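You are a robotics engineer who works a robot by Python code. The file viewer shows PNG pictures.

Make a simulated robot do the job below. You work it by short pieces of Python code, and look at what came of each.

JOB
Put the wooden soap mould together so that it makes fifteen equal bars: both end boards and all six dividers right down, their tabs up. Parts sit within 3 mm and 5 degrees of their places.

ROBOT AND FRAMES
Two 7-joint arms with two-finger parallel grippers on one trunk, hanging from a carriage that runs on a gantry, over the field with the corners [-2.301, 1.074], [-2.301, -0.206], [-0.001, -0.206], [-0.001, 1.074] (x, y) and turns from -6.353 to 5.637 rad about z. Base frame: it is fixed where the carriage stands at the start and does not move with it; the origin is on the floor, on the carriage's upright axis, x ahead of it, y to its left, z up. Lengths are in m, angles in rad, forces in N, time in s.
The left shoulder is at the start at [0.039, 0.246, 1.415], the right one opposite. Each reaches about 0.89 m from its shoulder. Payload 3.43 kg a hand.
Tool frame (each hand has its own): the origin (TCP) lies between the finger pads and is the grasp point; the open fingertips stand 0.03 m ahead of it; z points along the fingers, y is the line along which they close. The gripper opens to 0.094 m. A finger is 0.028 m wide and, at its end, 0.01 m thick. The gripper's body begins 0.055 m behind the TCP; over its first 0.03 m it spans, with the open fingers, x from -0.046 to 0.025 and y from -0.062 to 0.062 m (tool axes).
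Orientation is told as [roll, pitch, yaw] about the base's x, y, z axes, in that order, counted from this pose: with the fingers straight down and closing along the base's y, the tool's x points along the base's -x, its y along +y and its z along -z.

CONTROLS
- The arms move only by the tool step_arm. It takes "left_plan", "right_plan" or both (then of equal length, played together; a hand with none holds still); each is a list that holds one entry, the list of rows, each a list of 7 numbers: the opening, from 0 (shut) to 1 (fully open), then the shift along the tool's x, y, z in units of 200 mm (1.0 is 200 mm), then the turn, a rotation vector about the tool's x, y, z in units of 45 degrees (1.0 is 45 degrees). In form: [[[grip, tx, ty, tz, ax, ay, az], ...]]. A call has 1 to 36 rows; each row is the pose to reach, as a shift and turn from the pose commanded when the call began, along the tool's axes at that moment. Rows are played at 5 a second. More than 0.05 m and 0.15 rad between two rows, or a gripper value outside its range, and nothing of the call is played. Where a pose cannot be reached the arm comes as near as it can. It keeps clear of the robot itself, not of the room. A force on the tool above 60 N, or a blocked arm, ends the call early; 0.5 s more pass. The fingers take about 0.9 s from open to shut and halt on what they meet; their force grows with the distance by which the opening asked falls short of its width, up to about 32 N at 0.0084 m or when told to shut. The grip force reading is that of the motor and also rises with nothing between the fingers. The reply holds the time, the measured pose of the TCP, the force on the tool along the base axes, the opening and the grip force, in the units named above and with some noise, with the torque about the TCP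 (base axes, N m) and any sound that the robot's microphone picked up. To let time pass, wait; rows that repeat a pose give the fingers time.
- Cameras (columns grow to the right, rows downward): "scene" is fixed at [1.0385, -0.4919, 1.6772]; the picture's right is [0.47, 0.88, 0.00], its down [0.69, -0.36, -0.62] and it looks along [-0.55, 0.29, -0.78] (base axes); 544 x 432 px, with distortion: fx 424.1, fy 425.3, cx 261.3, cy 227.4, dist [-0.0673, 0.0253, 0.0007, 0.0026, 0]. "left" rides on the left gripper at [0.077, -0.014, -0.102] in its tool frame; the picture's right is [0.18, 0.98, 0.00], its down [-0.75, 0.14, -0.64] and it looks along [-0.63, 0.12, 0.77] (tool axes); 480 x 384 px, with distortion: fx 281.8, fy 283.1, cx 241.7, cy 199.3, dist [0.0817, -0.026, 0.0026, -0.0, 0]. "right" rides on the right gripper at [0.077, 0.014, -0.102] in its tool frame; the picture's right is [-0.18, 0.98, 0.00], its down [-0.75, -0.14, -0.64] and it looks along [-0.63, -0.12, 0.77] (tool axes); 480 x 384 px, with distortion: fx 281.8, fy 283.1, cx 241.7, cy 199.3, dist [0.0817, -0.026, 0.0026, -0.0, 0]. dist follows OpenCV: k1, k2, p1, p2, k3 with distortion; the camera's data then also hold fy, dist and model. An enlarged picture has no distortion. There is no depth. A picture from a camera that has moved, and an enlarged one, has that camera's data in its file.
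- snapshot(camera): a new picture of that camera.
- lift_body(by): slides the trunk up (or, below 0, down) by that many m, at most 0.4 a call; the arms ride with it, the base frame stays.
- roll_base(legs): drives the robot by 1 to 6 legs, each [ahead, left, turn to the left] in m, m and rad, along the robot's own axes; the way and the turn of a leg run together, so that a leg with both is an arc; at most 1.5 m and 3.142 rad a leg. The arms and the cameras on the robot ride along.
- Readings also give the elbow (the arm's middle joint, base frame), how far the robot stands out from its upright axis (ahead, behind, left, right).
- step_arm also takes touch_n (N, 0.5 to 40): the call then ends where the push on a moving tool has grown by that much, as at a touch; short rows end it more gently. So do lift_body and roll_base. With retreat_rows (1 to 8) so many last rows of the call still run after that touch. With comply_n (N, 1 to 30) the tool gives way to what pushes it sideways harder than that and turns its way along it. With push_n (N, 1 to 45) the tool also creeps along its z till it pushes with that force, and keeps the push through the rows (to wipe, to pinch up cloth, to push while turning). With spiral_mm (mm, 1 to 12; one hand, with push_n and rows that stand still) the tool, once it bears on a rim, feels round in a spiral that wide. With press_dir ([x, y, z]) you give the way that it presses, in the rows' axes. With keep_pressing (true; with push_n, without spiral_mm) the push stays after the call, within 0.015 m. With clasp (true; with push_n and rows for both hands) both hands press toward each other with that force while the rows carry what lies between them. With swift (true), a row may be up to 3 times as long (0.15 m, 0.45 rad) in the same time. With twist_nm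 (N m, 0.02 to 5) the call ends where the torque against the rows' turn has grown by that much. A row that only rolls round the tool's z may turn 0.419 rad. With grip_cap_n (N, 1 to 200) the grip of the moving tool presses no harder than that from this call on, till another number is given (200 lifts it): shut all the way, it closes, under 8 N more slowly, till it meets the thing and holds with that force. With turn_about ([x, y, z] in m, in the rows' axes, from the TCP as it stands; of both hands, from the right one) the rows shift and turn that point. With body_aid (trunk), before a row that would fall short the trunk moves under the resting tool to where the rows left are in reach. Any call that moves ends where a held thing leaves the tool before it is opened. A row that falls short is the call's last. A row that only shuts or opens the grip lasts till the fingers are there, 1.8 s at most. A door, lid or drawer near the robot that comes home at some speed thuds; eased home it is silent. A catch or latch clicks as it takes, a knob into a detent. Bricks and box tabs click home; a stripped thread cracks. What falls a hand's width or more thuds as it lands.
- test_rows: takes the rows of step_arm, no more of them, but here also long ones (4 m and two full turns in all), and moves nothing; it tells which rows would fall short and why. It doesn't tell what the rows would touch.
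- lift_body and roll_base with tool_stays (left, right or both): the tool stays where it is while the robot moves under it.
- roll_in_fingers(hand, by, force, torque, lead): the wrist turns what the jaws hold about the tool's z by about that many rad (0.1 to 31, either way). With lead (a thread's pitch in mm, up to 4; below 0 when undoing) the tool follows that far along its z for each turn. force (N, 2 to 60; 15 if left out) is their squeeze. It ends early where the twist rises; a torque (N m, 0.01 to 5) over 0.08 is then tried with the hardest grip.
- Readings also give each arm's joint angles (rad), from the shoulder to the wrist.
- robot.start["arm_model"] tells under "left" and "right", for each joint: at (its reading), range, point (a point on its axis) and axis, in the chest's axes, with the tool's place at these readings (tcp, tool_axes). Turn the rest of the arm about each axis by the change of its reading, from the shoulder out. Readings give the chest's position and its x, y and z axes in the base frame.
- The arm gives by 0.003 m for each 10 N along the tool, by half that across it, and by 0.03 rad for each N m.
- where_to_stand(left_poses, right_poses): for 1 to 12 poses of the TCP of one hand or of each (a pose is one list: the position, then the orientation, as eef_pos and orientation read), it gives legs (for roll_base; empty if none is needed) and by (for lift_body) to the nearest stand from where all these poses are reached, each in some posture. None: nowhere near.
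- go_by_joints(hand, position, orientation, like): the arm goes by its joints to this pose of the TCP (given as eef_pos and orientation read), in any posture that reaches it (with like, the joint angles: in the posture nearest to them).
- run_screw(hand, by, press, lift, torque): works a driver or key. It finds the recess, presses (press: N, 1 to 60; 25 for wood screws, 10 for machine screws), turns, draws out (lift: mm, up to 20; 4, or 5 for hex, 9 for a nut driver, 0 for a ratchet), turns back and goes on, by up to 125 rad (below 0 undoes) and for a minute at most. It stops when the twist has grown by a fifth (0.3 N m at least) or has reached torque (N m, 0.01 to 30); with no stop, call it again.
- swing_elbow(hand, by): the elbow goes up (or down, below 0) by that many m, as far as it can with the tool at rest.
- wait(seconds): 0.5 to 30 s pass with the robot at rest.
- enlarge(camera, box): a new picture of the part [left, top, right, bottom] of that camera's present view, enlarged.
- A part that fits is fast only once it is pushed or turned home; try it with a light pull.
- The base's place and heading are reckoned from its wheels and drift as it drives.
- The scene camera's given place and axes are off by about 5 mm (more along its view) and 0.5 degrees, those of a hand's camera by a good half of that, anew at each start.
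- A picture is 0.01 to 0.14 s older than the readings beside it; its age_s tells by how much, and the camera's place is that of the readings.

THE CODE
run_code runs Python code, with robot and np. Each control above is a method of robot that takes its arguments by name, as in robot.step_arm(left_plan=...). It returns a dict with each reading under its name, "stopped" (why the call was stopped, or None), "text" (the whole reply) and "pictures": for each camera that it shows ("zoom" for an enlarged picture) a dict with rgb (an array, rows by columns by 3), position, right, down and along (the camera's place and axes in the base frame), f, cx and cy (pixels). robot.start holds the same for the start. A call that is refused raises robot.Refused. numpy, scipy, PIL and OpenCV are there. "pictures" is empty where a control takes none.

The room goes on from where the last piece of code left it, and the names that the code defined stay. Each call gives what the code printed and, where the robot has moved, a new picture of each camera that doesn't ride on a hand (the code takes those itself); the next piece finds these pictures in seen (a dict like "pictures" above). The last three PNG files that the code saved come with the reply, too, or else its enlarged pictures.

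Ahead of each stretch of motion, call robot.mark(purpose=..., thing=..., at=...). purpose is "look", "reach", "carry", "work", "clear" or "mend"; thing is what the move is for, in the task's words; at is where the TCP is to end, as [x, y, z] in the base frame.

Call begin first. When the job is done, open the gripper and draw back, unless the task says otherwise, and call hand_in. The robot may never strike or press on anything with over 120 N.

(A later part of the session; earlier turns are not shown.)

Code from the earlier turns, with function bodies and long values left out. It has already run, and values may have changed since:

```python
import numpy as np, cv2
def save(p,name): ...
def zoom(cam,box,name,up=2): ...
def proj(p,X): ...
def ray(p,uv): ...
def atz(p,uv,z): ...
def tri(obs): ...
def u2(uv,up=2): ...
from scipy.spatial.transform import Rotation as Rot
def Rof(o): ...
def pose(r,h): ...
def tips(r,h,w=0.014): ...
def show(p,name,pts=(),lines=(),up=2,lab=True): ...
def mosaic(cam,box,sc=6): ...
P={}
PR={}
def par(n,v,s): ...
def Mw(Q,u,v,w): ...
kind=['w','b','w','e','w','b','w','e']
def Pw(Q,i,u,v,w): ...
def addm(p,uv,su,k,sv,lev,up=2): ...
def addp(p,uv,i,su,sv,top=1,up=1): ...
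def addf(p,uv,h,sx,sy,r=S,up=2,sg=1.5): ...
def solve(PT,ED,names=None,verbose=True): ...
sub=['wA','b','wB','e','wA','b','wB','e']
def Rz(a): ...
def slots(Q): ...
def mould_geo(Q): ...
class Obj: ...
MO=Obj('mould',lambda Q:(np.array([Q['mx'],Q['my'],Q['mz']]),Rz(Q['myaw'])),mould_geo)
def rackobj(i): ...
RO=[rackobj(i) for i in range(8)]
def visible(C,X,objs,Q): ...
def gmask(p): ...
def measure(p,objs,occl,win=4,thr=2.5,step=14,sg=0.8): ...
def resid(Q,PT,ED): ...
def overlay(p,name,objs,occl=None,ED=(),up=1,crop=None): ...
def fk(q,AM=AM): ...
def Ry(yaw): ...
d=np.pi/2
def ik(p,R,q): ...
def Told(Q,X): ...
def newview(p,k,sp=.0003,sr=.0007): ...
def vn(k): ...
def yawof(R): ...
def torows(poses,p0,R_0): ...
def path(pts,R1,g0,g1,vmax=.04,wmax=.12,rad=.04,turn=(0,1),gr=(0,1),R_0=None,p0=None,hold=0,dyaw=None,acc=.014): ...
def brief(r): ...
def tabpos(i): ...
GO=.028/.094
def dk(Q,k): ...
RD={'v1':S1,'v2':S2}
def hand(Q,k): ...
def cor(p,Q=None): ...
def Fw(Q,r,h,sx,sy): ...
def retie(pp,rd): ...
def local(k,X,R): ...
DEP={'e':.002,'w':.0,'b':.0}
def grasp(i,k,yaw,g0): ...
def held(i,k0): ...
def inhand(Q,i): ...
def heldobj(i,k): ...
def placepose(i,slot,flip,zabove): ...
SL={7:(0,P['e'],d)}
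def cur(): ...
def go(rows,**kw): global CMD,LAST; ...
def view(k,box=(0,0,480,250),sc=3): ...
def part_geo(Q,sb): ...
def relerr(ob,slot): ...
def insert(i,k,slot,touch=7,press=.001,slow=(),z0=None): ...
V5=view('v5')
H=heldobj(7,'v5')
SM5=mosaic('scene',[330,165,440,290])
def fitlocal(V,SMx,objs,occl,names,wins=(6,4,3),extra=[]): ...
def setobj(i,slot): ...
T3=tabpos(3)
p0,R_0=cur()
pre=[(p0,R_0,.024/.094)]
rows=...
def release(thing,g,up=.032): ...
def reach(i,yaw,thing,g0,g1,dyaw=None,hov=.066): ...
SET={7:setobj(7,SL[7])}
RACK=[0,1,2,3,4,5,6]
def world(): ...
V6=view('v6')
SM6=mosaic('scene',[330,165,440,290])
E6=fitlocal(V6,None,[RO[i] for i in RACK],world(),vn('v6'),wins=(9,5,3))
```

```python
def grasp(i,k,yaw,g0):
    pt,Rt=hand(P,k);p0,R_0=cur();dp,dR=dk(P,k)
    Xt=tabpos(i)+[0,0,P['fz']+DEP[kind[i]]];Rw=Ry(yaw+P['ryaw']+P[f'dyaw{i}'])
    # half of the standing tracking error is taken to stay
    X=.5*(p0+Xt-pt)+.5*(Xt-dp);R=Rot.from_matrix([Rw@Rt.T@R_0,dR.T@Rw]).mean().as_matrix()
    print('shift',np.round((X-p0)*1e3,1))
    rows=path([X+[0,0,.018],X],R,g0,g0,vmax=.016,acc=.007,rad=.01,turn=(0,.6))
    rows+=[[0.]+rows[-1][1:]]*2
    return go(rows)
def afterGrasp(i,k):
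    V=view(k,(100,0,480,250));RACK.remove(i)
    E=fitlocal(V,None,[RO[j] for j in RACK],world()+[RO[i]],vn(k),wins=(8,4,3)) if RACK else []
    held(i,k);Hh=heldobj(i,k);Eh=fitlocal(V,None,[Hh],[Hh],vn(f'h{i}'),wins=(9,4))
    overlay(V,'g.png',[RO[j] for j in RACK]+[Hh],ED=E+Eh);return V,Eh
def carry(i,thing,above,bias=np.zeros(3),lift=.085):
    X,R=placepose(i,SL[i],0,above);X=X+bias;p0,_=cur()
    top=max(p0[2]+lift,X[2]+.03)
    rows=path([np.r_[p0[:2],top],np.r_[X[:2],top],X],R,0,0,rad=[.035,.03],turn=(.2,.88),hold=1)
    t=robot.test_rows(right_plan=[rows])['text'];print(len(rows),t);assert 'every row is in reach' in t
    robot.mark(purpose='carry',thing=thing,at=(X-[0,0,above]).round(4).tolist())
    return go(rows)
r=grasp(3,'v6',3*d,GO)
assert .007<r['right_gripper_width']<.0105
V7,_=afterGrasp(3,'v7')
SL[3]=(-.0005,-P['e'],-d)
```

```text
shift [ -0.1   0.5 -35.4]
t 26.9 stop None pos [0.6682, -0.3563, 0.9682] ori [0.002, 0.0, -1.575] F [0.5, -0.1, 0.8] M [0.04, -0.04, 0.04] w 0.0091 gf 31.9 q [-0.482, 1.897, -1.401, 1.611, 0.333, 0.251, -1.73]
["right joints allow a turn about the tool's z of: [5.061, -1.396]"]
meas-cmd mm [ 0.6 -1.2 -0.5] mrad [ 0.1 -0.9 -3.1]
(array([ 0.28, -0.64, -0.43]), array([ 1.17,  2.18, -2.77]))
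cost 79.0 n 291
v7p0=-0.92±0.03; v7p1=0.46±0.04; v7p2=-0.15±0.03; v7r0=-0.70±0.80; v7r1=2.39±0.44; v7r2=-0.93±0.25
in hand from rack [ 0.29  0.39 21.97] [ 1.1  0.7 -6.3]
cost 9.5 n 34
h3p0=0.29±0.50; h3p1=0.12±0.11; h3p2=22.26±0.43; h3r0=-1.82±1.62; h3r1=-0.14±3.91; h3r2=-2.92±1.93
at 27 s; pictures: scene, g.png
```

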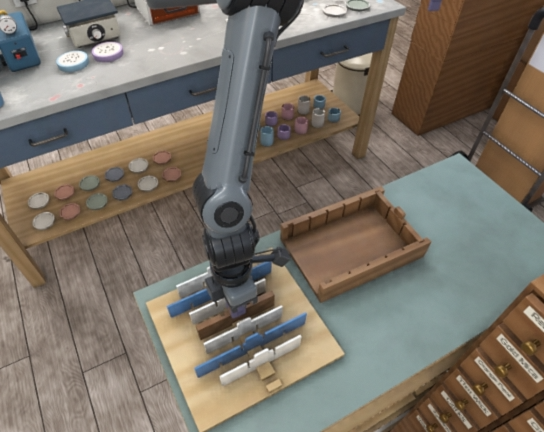

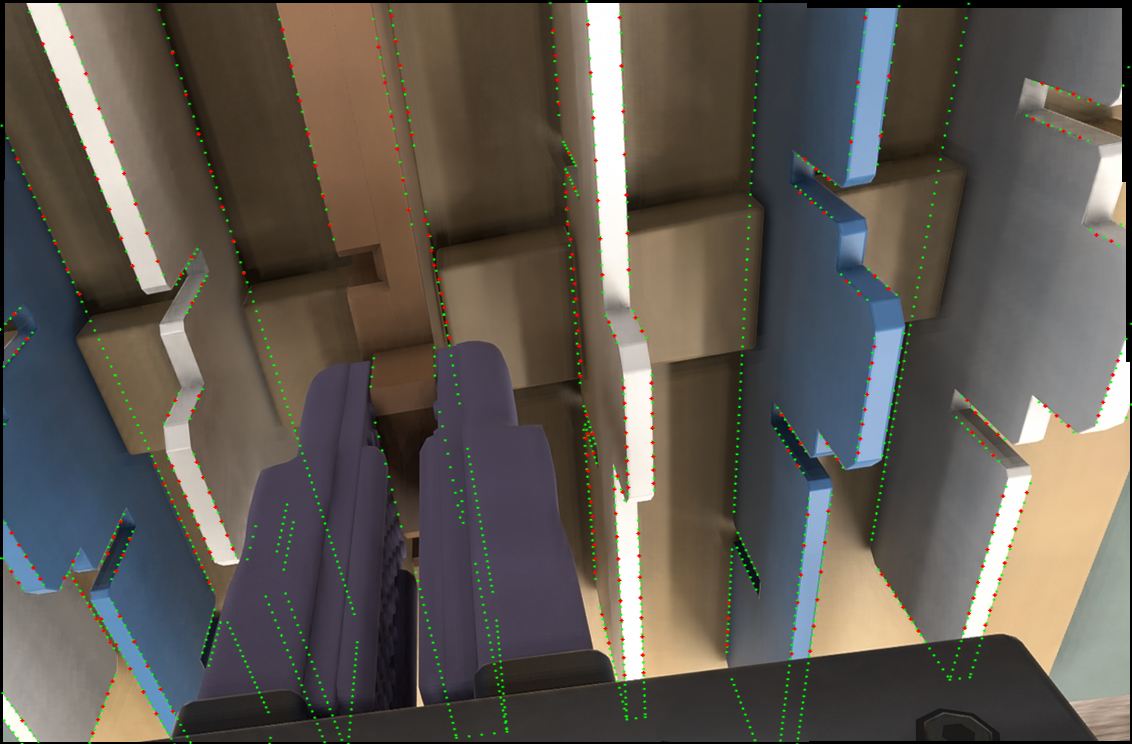

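```python
r=carry(3,'end board',P['h']+.006)
MB=[272,165,440,310]
def hovercheck(i,k,box=MB):
    V=view(k);Hh=heldobj(i,k);SMx=mosaic('scene',box);objs=[MO,Hh]+list(SET.values())
    return V,SMx,Hh,objs
V8,SM8,H,objs=hovercheck(3,'v8')
overlay(V8,'v.png',objs);overlay(SM8,'sm.png',objs)
```

```text
20 every row is in reach
t 31.3 stop None pos [0.6155, -0.1608, 1.0225] ori [-0.001, 0.003, 3.093] F [0.2, -0.3, 0.2] M [0.02, 0.01, 0.03] w 0.0091 gf 32.1 q [-0.271, 2.119, -0.993, 2.009, -0.225, 0.099, 0.014]
["right joints allow a turn about the tool's z of: [3.142, -3.316]"]
meas-cmd mm [-0.  -1.7  0.5] mrad [-1.  -2.8  0.9]
(array([-1.74, -0.66, -2.42]), array([ 1.77,  1.71, -1.66]))
at 31 s; pictures: scene, v.png, sm.png
```

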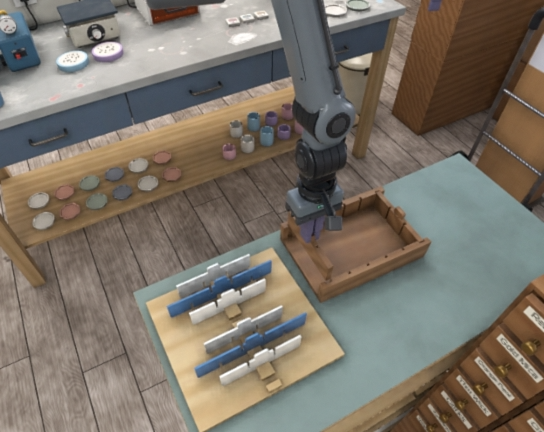

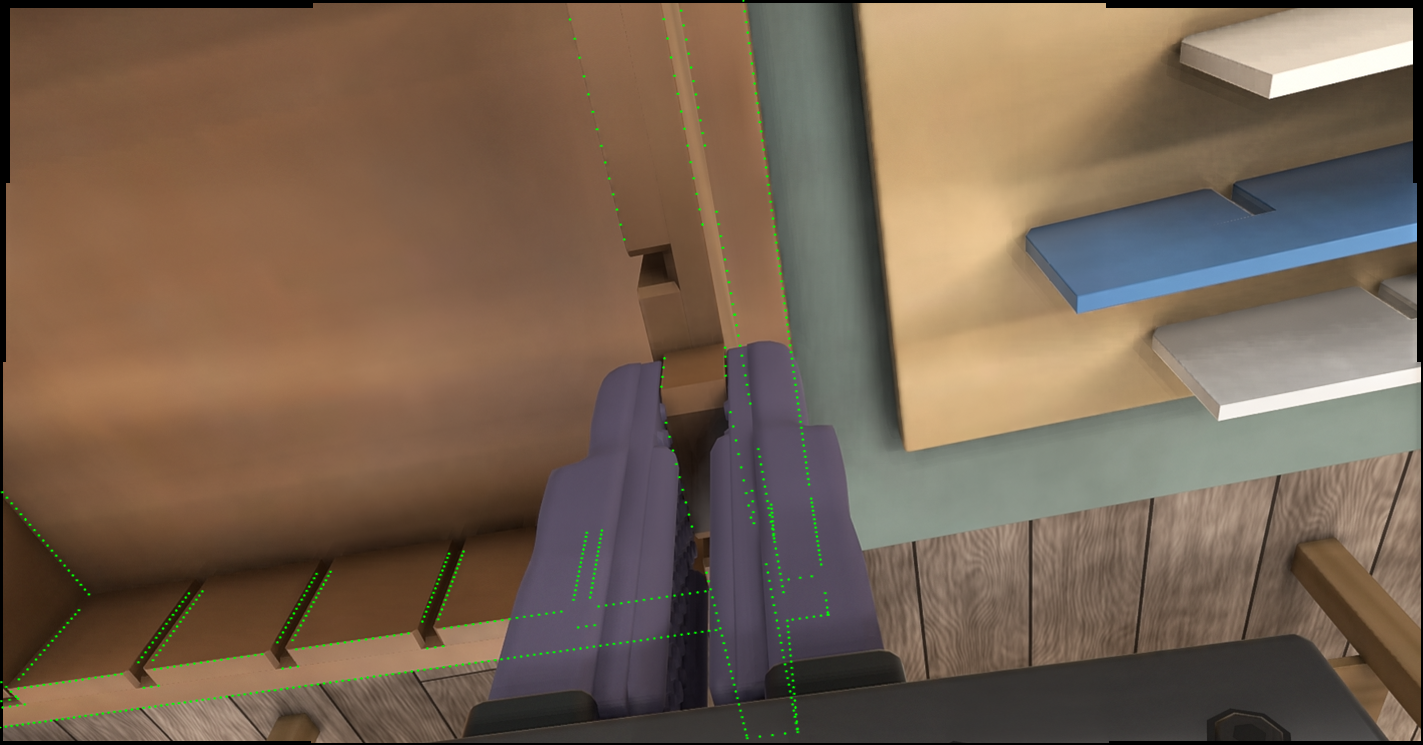

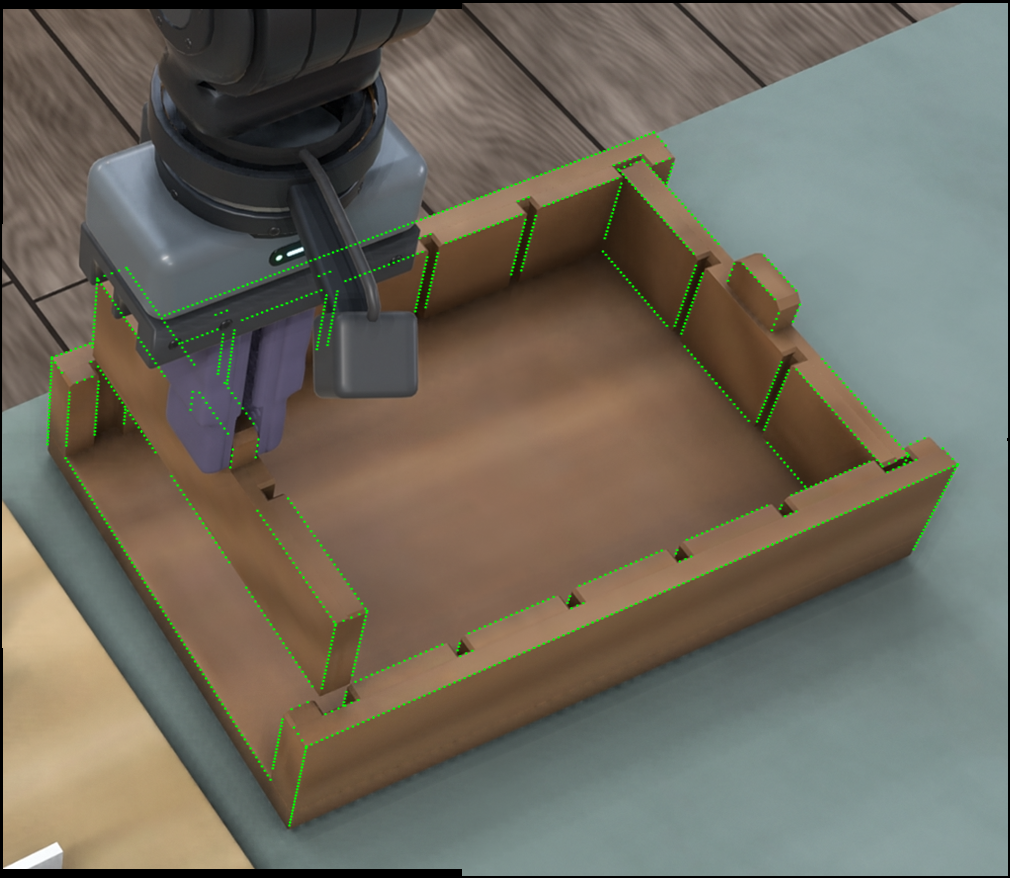

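```python
def gripobj(k):
    w=RD[k]['right_gripper_width']/2
    B=np.array([[[-.052,-.066,-.13],[.032,.066,-.052]],[[-.07,-.07,-.35],[.07,.07,-.12]],[[.05,-.012,-.14],[.108,.04,-.08]],[[.02,-.005,-.16],[.1,.03,-.11]],[[-.017,-w-.018,-.06],[.017,w+.018,.031]]])
    return Obj('grip',lambda Q:hand(Q,k),lambda Q:(np.zeros((0,2,3)),B))
def fithover(i,k,V,SMx,wins=(7,4,3),more=[]):
    Hh=heldobj(i,k);objs=[MO,Hh]+list(SET.values());rk=[RO[j] for j in RACK]
    names=vn(k)+vn(f'h{i}')+['mx','my','myaw']+[n for j in SET for n in vn(f'm{j}')]+more
    for win in wins:
        E=measure(V,objs+rk,objs+rk,win,sg=1.0)+measure(SMx,objs,objs+[gripobj(k)],win)
        s=solve([],E,names,verbose=False)
    sd=np.sqrt(np.diag(np.linalg.inv(s.jac.T@s.jac)))
    print('cost',round(s.cost,1),len(s.fun),'; '.join(f'{n}={v:.2f}±{e:.2f}' for n,v,e in list(zip(names,s.x,sd))[:15]))
    print([(e[1].name,len(e[2]),round(float(np.sqrt(np.mean(r**2))*e[4]),2)) for e,r in zip(E,resid(P,[],E))])
    for j in SET: print(j,np.round(dk(P,f'm{j}')[0]*1e3,2),end='; ')
    print();relerr(Hh,SL[i])
    overlay(V,'v.png',objs+rk,ED=E);overlay(SMx,'sm.png',objs,objs+[gripobj(k)],ED=E);return E
E8=fithover(3,'v8',V8,SM8)
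```

```text
cost 36.1 484 v8p0=-1.00±0.10; v8p1=0.48±0.09; v8p2=-1.43±0.08; v8r0=-0.02±0.52; v8r1=1.89±0.93; v8r2=0.86±0.29; h3p0=0.68±0.18; h3p1=0.07±0.09; h3p2=21.90±0.29; h3r0=3.93±1.34; h3r1=-1.09±3.08; h3r2=0.74±1.51; mx=621.96±0.04; my=-39.48±0.05; myaw=-47.07±0.33
[('mould', 78, 0.24), ('h3', 28, 0.38), ('m7', 6, 0.2), ('r0', 46, 0.49), ('r1', 51, 0.47), ('r2', 25, 0.66), ('mould', 109, 0.21), ('h3', 44, 0.32), ('m7', 76, 0.36)]
7 [-0.22  0.43  0.28]; 
part frame err (across, along, bottom over wall top) mm [ 1.02 -0.56  5.41] rot mrad (about across, along, up) [ 0.   4.8 -1.4] ends [[0.9, -83.3, 5.41], [1.13, 82.19, 5.41]]
at 31 s; pictures: v.png, sm.png
```

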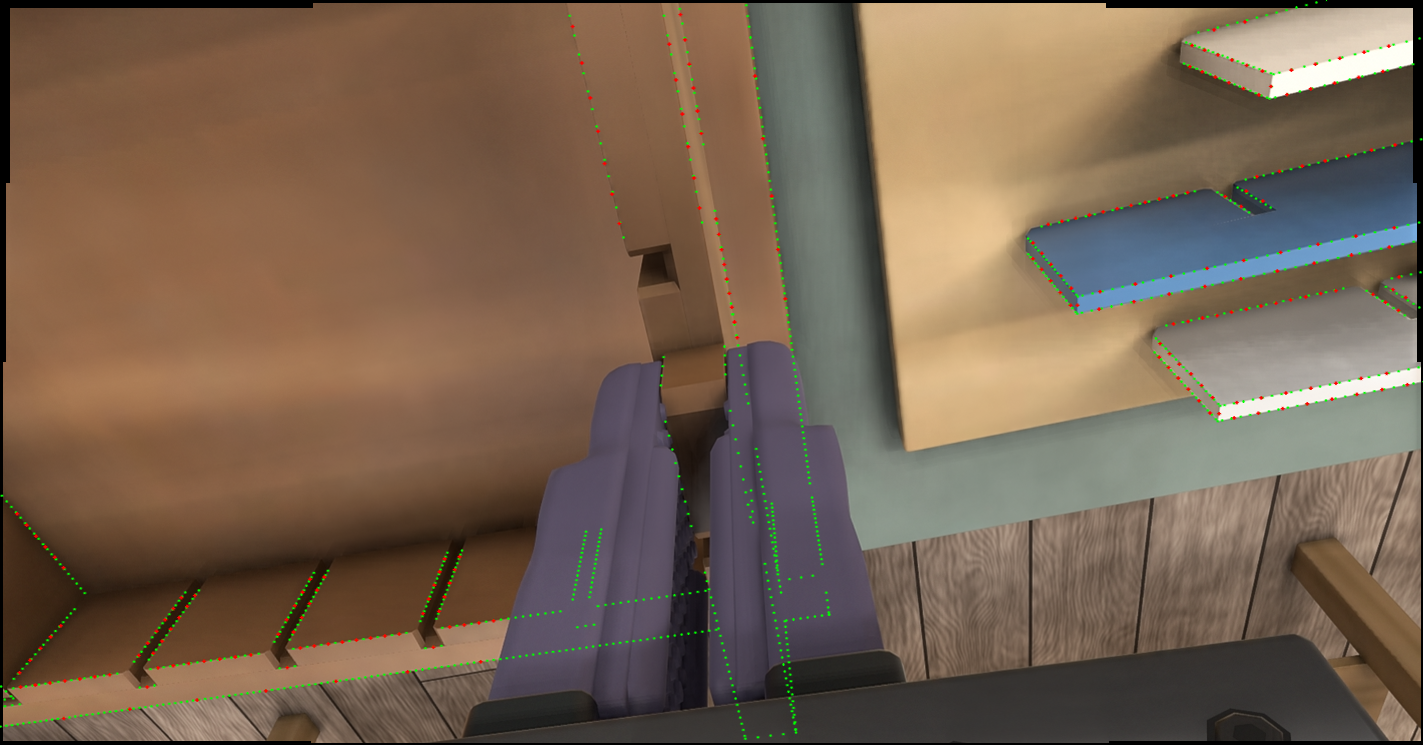

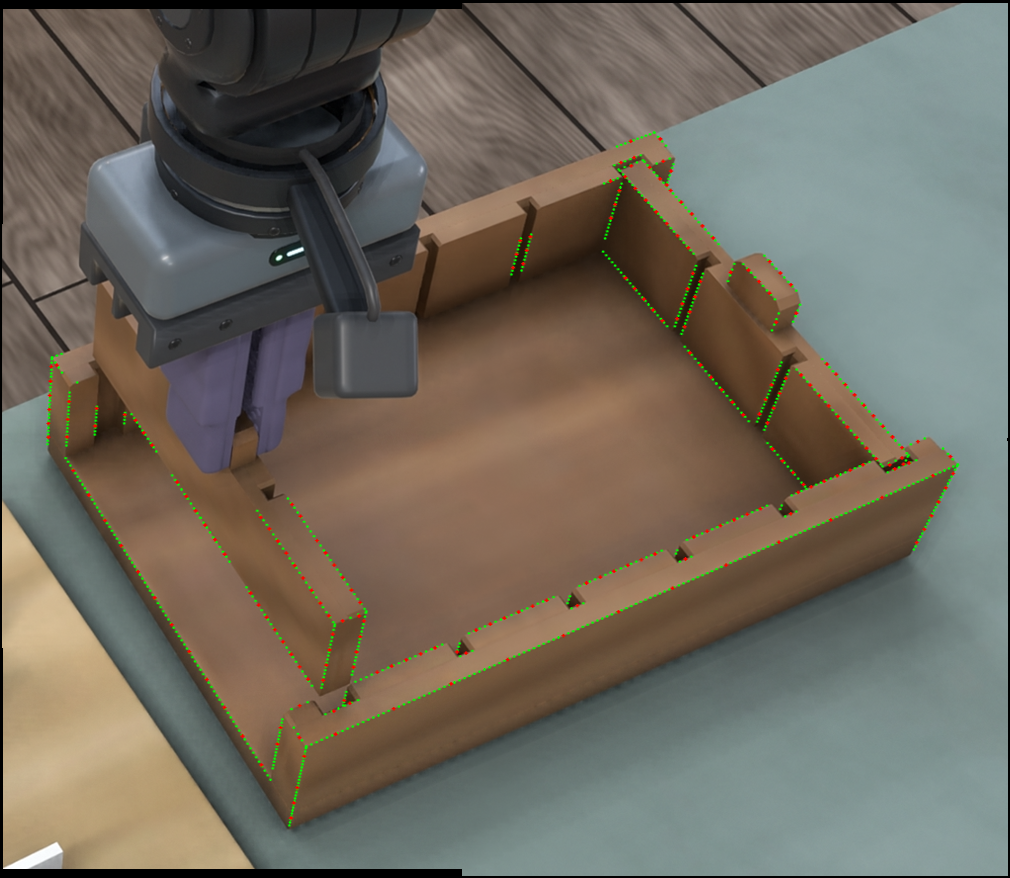

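```python
r=insert(3,'v8',SL[3])
V9,SM9,H,objs=hovercheck(3,'v9')
E9=fithover(3,'v9',V9,SM9)
```

```text
rows 16 correction mm [ 0.62  1.35 -0.5 ]
t 34.7 stop None pos [0.617, -0.159, 0.9714] ori [0.006, -0.002, 3.093] F [0.6, 0.6, 3.0] M [-0.01, 0.17, 0.0] w 0.009 gf 32.2 q [-0.339, 1.958, -0.902, 1.904, -0.291, 0.045, -0.024]
["right joints allow a turn about the tool's z of: [3.142, -3.316]"]
meas-cmd mm [ 0.8 -1.3  1. ] mrad [-2.9  2.3 -0.5]
(array([-1.49, -0.96, -1.32]), array([ 0.05, -0.94, -1.15]))
cost 59.1 355 v9p0=-1.08±0.09; v9p1=0.70±0.11; v9p2=-0.14±0.18; v9r0=-2.75±1.51; v9r1=4.10±1.24; v9r2=1.22±0.38; h3p0=2.34±0.27; h3p1=0.02±0.11; h3p2=22.43±0.31; h3r0=7.63±2.06; h3r1=-3.82±3.51; h3r2=-1.02±2.00; mx=621.97±0.04; my=-39.47±0.06; myaw=-47.33±0.38
[('mould', 28, 0.35), ('h3', 23, 0.63), ('r0', 32, 0.87), ('r1', 46, 0.48), ('r2', 17, 0.95), ('mould', 88, 0.27), ('h3', 24, 0.56), ('m7', 76, 0.36)]
7 [-0.18  0.53  0.2 ]; 
part frame err (across, along, bottom over wall top) mm [ -0.55   1.77 -44.93] rot mrad (about across, along, up) [-9.8 -1.3  1. ] ends [[-0.48, -80.98, -44.12], [-0.63, 84.51, -45.74]]
at 35 s; pictures: scene, v.png, sm.png
```

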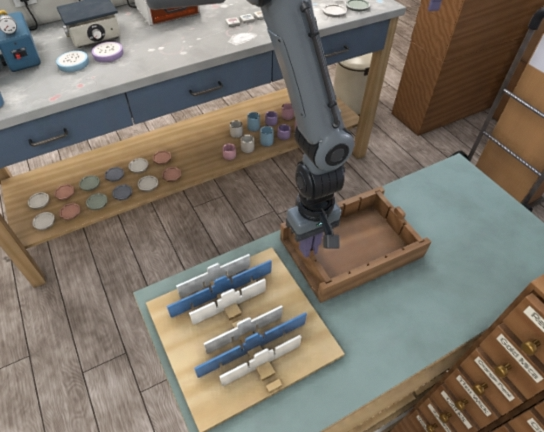

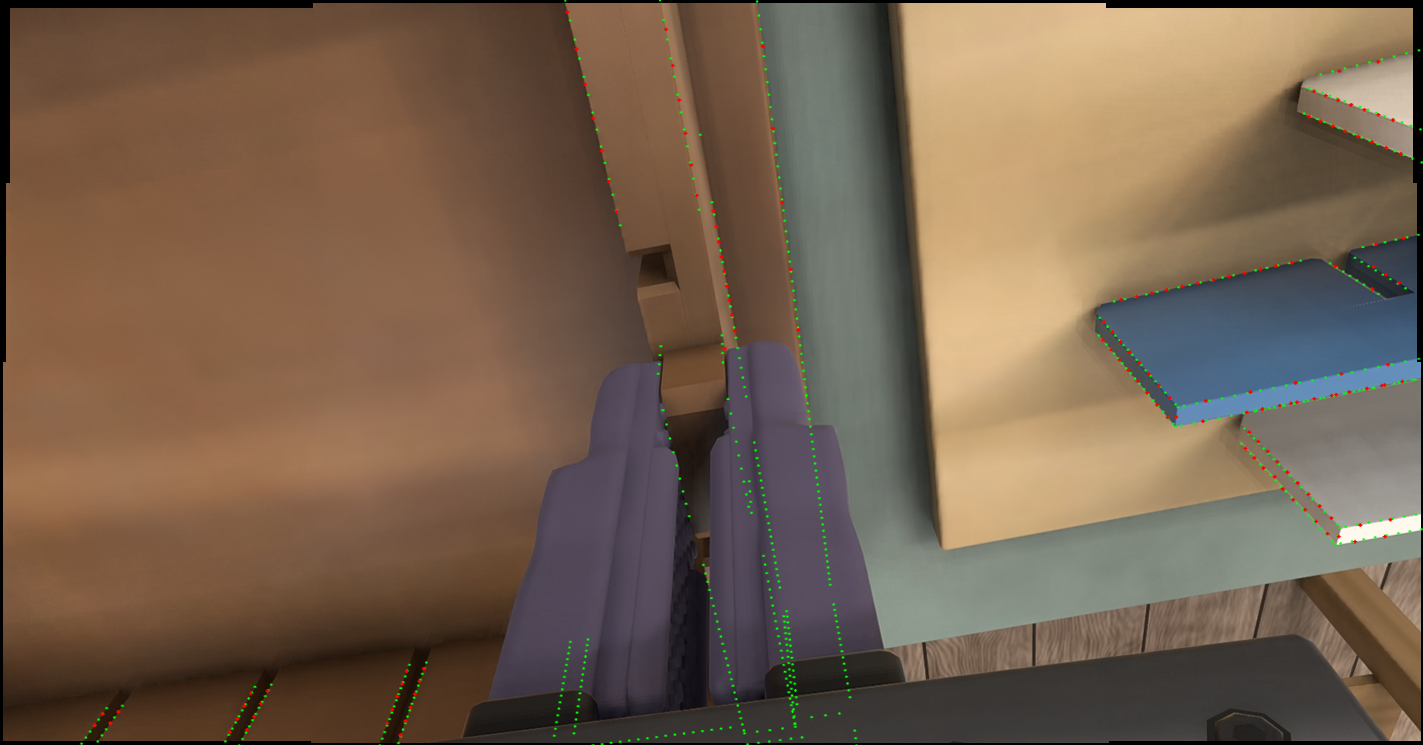

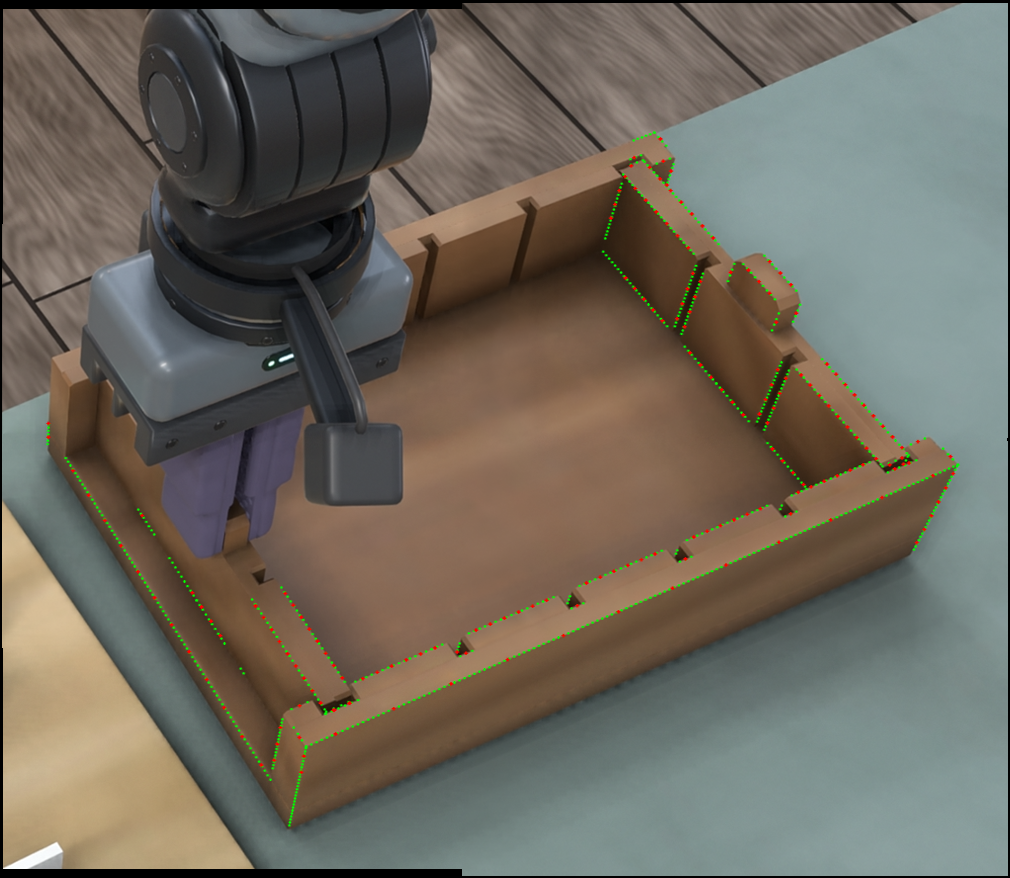

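```python
GD=.021/.094
release('end board',.024/.094)
SET[3]=setobj(3,SL[3])
reach(6,d,'divider',.024/.094,GD)
def racklook(k,scene=True):
    V=view(k);E=fitlocal(V,None,[RO[i] for i in RACK],world(),vn(k),wins=(9,5,3));overlay(V,'v.png',world(),ED=E)
    if scene:
        SMx=mosaic('scene',MB);names=['mx','my','myaw']+[n for j in SET for n in vn(f'm{j}')];objs=[MO]+list(SET.values())
        for win in(5,3):
            E=measure(SMx,objs,objs+[gripobj(k)],win);solve([],E,names,verbose=False)
        print('mould',np.round([P['mx'],P['my'],P['myaw']],5))
        for j in SET: print(j,np.round(dk(P,f'm{j}')[0]*1e3,2),np.round([P[f'm{j}r{a}']*1e3 for a in range(3)],1))
        overlay(SMx,'sm.png',objs,ED=E);return V,SMx
    return V
V10,SM10=racklook('v10')
```

```text
t 36.4 stop None pos [0.6154, -0.1579, 1.0012] ori [0.006, -0.002, 3.093] F [-0.1, -0.8, 0.2] M [-0.04, -0.01, 0.04] w 0.024 gf 0.0 q [-0.312, 2.061, -0.944, 1.967, -0.253, 0.082, 0.01]
["right joints allow a turn about the tool's z of: [3.142, -3.316]"]
meas-cmd mm [-0.8 -0.2 -1.2] mrad [-2.9  2.3 -0.5]
16 every row is in reach
t 40.1 stop None pos [0.7724, -0.3562, 1.0054] ori [0.001, 0.003, 1.568] F [-0.3, 0.3, 0.0] M [0.01, -0.01, -0.01] w 0.0211 gf 0.0 q [0.115, 1.85, -1.627, 1.271, -0.077, 0.576, 1.208]
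["right joints allow a turn about the tool's z of: [2.793, -4.712]"]
meas-cmd mm [ 0.8 -0.7  1.2] mrad [-3.  1. -4.]
(array([-2.59,  0.25, -2.65]), array([-1.  , -1.06,  0.65]))
cost 42.5 n 256
v10p0=-0.76±0.04; v10p1=0.44±0.14; v10p2=-1.87±0.09; v10r0=1.12±1.23; v10r1=-2.41±0.57; v10r2=1.83±0.37
mould [ 0.622  -0.0395 -0.0469]
7 [-0.16  0.43  0.27] [1.9 0.8 0.3]
3 [0. 0. 0.] [0. 0. 0.]
at 40 s; pictures: scene, v.png, sm.png
```

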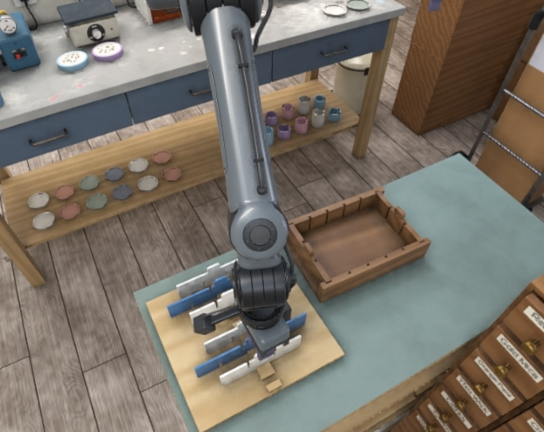

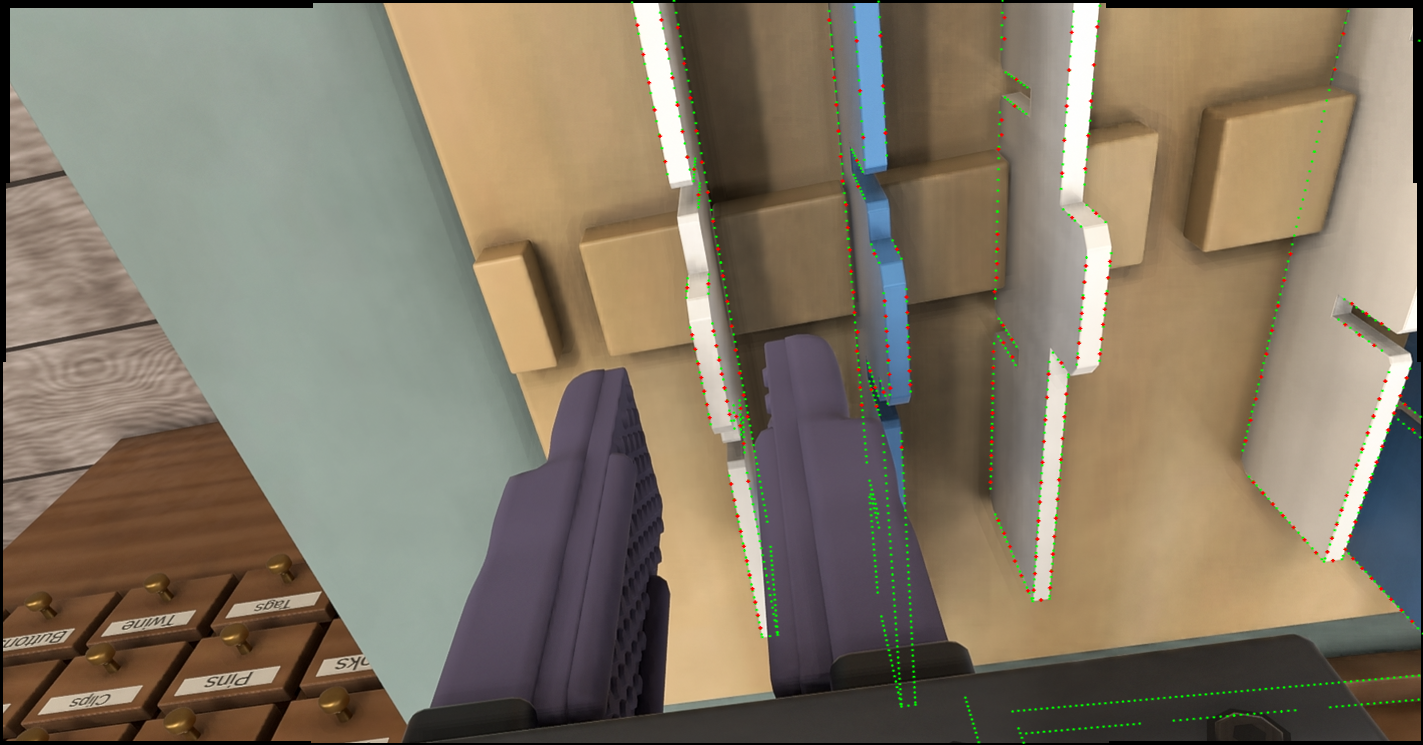

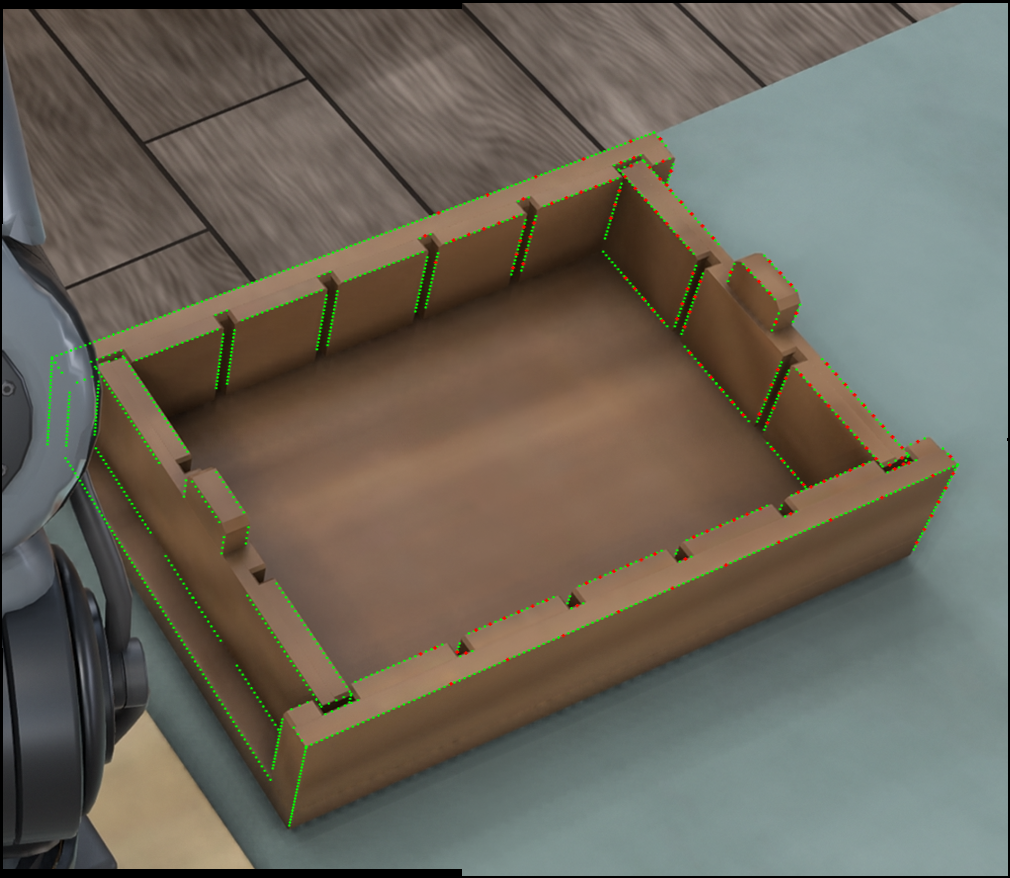

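```python
def gripobj(k):
    w=RD[k]['right_gripper_width']/2
    B=np.array([[[-.048,-.064,-.105],[.028,.064,-.053]],[[-.045,-.045,-.33],[.045,.045,-.10]],[[.06,-.006,-.135],[.102,.034,-.085]],[[.02,0,-.15],[.09,.026,-.11]],[[-.016,-w-.017,-.06],[.016,w+.017,.031]]])
    return Obj('grip',lambda Q:hand(Q,k),lambda Q:(np.zeros((0,2,3)),B))
_held=held
def held(i,k0):
    _held(i,k0);PR[f'h{i}p0']=(PR[f'h{i}p0'][0],.00025)
r=grasp(6,'v10',d,GD)
assert .001<r['right_gripper_width']<.0048
V11,_=afterGrasp(6,'v11')
SL[6]=(-.0004,1.5*P['s'],d)
r=carry(6,'divider',P['h']+.006)
V12,SM12,H,objs=hovercheck(6,'v12')
E=fithover(6,'v12',V12,SM12)
```

```text
shift [  0.4  -0.1 -36.7]
t 42.2 stop None pos [0.7716, -0.3571, 0.9669] ori [0.007, -0.001, 1.572] F [-1.0, -1.5, 0.9] M [0.02, -0.02, 0.0] w 0.0027 gf 32.0 q [0.124, 1.749, -1.655, 1.178, -0.052, 0.574, 1.222]
["right joints allow a turn about the tool's z of: [1.92, -4.712]"]
meas-cmd mm [-0.3 -1.5 -0.6] mrad [ 0.6  5.1 -0.5]
(array([-0.91, -0.48, -1.41]), array([-1.55, -1.47, -3.4 ]))
cost 39.3 n 172
v11p0=0.08±0.04; v11p1=1.08±0.10; v11p2=0.08±0.10; v11r0=-0.98±1.26; v11r1=-1.33±0.56; v11r2=-2.02±0.40
in hand from rack [-0.5  -0.02 20.78] [ 6.4  0.  -2.3]
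cost 4.2 n 33
h6p0=-0.49±0.22; h6p1=-0.10±0.11; h6p2=21.04±0.46; h6r0=6.48±1.64; h6r1=-0.90±3.95; h6r2=1.57±2.01
22 every row is in reach
t 47.0 stop None pos [0.6255, 0.0275, 1.0196] ori [0.006, -0.004, 3.095] F [-0.1, -0.1, 1.0] M [0.02, -0.01, 0.06] w 0.0027 gf 32.2 q [-0.822, 2.204, -0.185, 1.768, -0.436, 0.243, 0.319]
["right joints allow a turn about the tool's z of: [2.967, -3.491]"]
meas-cmd mm [ 0.2 -1.9 -1.3] mrad [ 0.7  4.9 -1.3]
(array([-0.53,  0.4 , -0.47]), array([-2.32,  0.65,  0.62]))
cost 62.1 519 v12p0=-0.86±0.17; v12p1=1.19±0.21; v12p2=0.27±0.19; v12r0=-1.95±1.34; v12r1=0.59±1.62; v12r2=1.93±0.98; h6p0=-0.35±0.16; h6p1=0.14±0.07; h6p2=20.55±0.23; h6r0=2.16±1.38; h6r1=-0.49±2.37; h6r2=-1.23±1.18; mx=621.95±0.03; my=-39.56±0.05; myaw=-47.11±0.33
[('mould', 75, 0.19), ('h6', 28, 0.28), ('m7', 77, 0.55), ('m3', 5, 0.13), ('mould', 156, 0.18), ('h6', 59, 0.23), ('m7', 29, 0.36), ('m3', 63, 1.0)]
7 [-0.22  0.51  0.46]; 3 [-0.86  0.84  1.27]; 
part frame err (across, along, bottom over wall top) mm [-1.23  0.82  5.44] rot mrad (about across, along, up) [5.  5.8 3.7] ends [[-0.92, -82.47, 5.03], [-1.53, 84.12, 5.86]]
at 47 s; pictures: scene, g.png, v.png, sm.png
```

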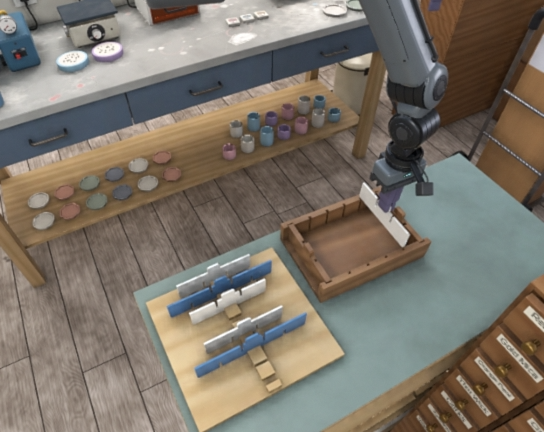

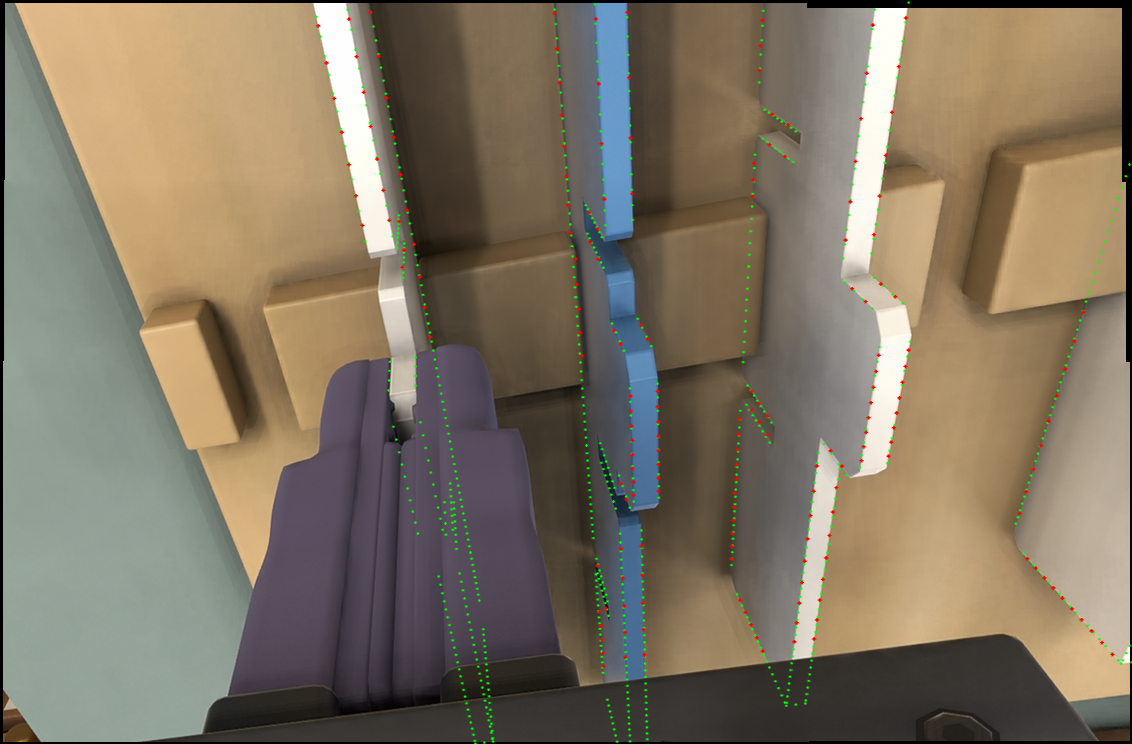

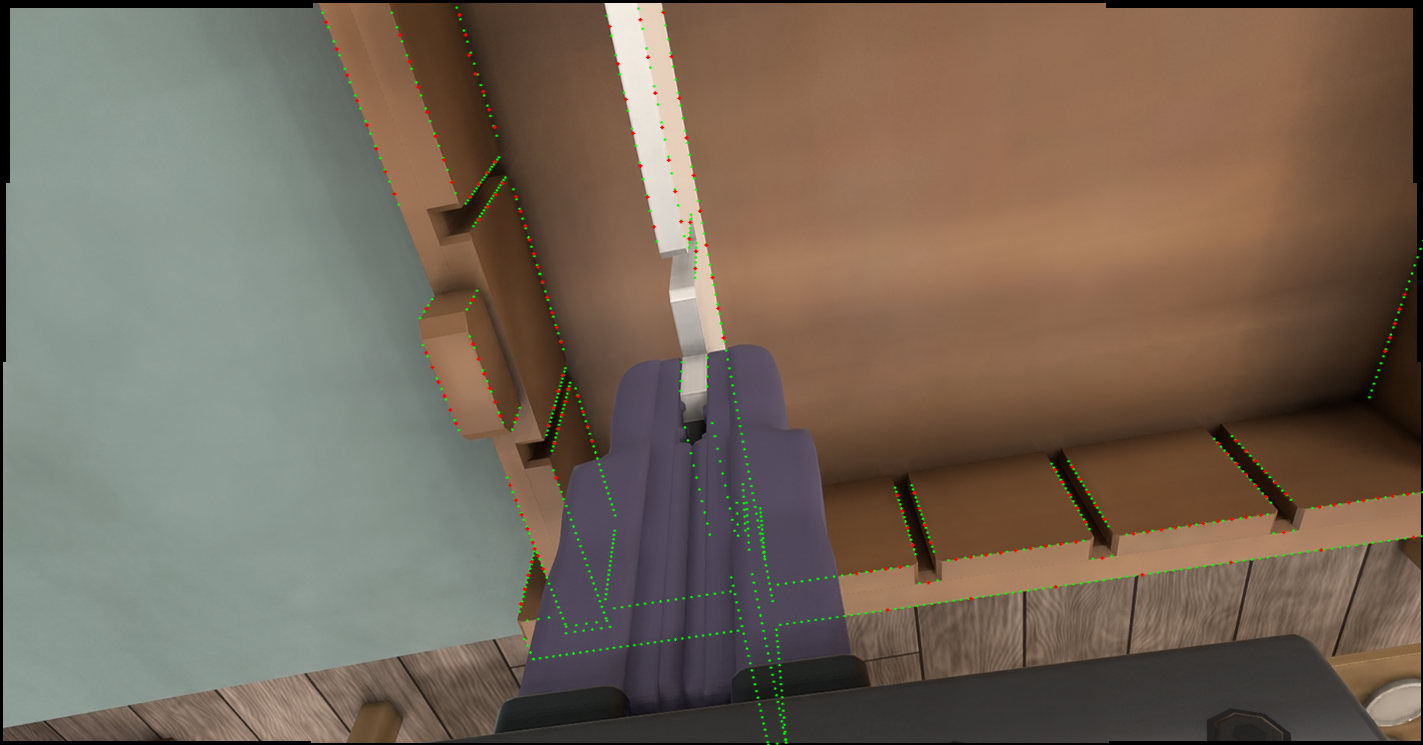

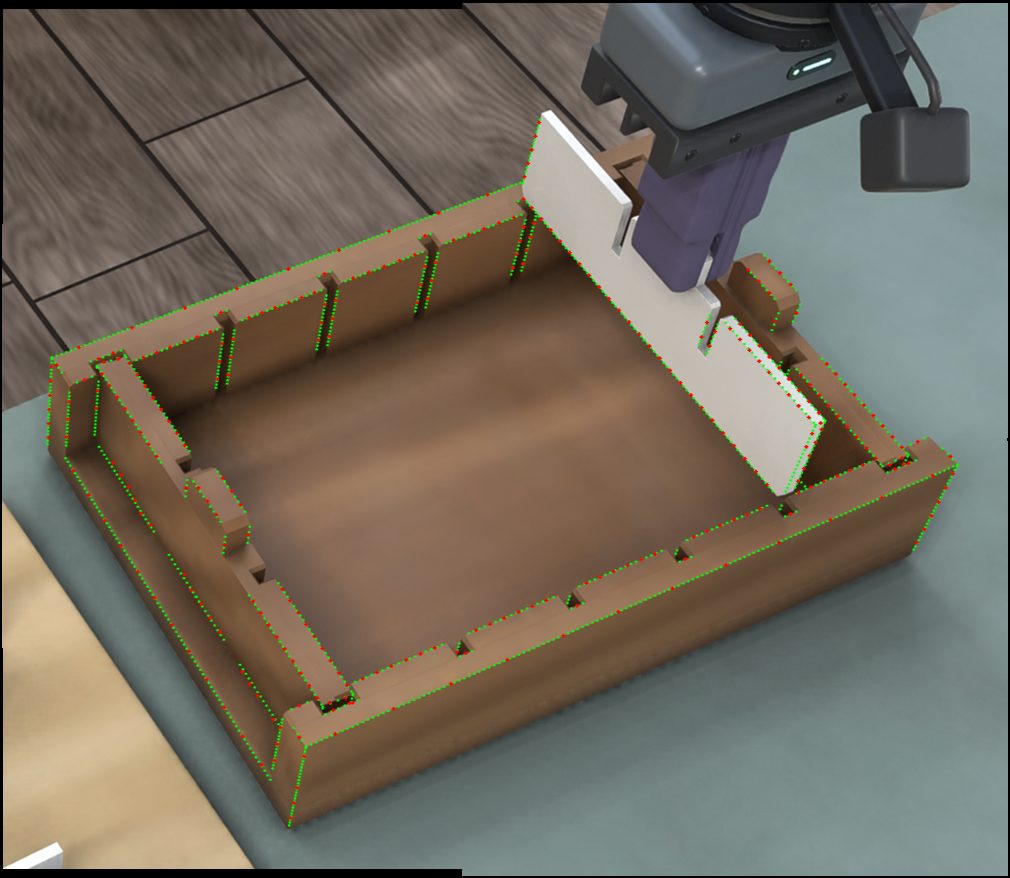

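```python
r=insert(6,'v12',SL[6])
def seated(i,k):
    V,SMx,Hh,objs=hovercheck(i,k)
    for n in vn(f'h{i}'): PR[n]=(P[n],.0003 if 'p' in n else .003)
    return V,SMx,fithover(i,k,V,SMx,wins=(6,3,3))
_=seated(6,'v13')
```

```text
rows 16 correction mm [ 0.5   0.78 -0.5 ]
t 50.7 stop stopped in row 16 (right hand): the force on the tool changed by as much as was asked; the commanded pose now lies on the row's line, as far along as the tool got pos [0.6266, 0.0294, 0.9715] ori [0.003, 0.007, 3.095] F [0.9, 0.4, -0.7] M [0.0, 0.02, -0.05] w 0.0027 gf 31.8 q [-1.037, 2.185, -0.065, 1.681, -0.38, 0.19, 0.326]
["right joints allow a turn about the tool's z of: [2.793, -3.665]", "stopped in row 16 (right hand): the force on the tool changed by as much as was asked; the commanded pose now lies on the row's line, as far along as the tool got"]
meas-cmd mm [ 0.8 -0.7  2.3] mrad [-2.4 -1.   2.4]
(array([-1.18, -1.05, -1.48]), array([ 0.33, -1.38,  0.24]))
cost 65.2 477 v13p0=-1.74±0.12; v13p1=0.35±0.16; v13p2=-1.17±0.18; v13r0=-0.50±1.40; v13r1=-0.07±1.91; v13r2=0.55±1.08; h6p0=-0.36±0.15; h6p1=0.13±0.08; h6p2=20.59±0.17; h6r0=1.89±1.40; h6r1=-0.84±2.37; h6r2=-0.90±1.48; mx=621.96±0.03; my=-39.57±0.05; myaw=-47.11±0.35
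[('mould', 43, 0.17), ('h6', 28, 0.25), ('m7', 88, 0.72), ('mould', 149, 0.19), ('h6', 45, 0.15), ('m7', 36, 0.38), ('m3', 61, 0.95)]
7 [-0.21  0.44  0.62]; 3 [-0.77  0.75  1.16]; 
part frame err (across, along, bottom over wall top) mm [  0.18  -0.16 -44.14] rot mrad (about across, along, up) [-6.3  1.6  2. ] ends [[0.35, -83.45, -43.62], [0.02, 83.13, -44.66]]
at 51 s; pictures: scene, v.png, sm.png
```

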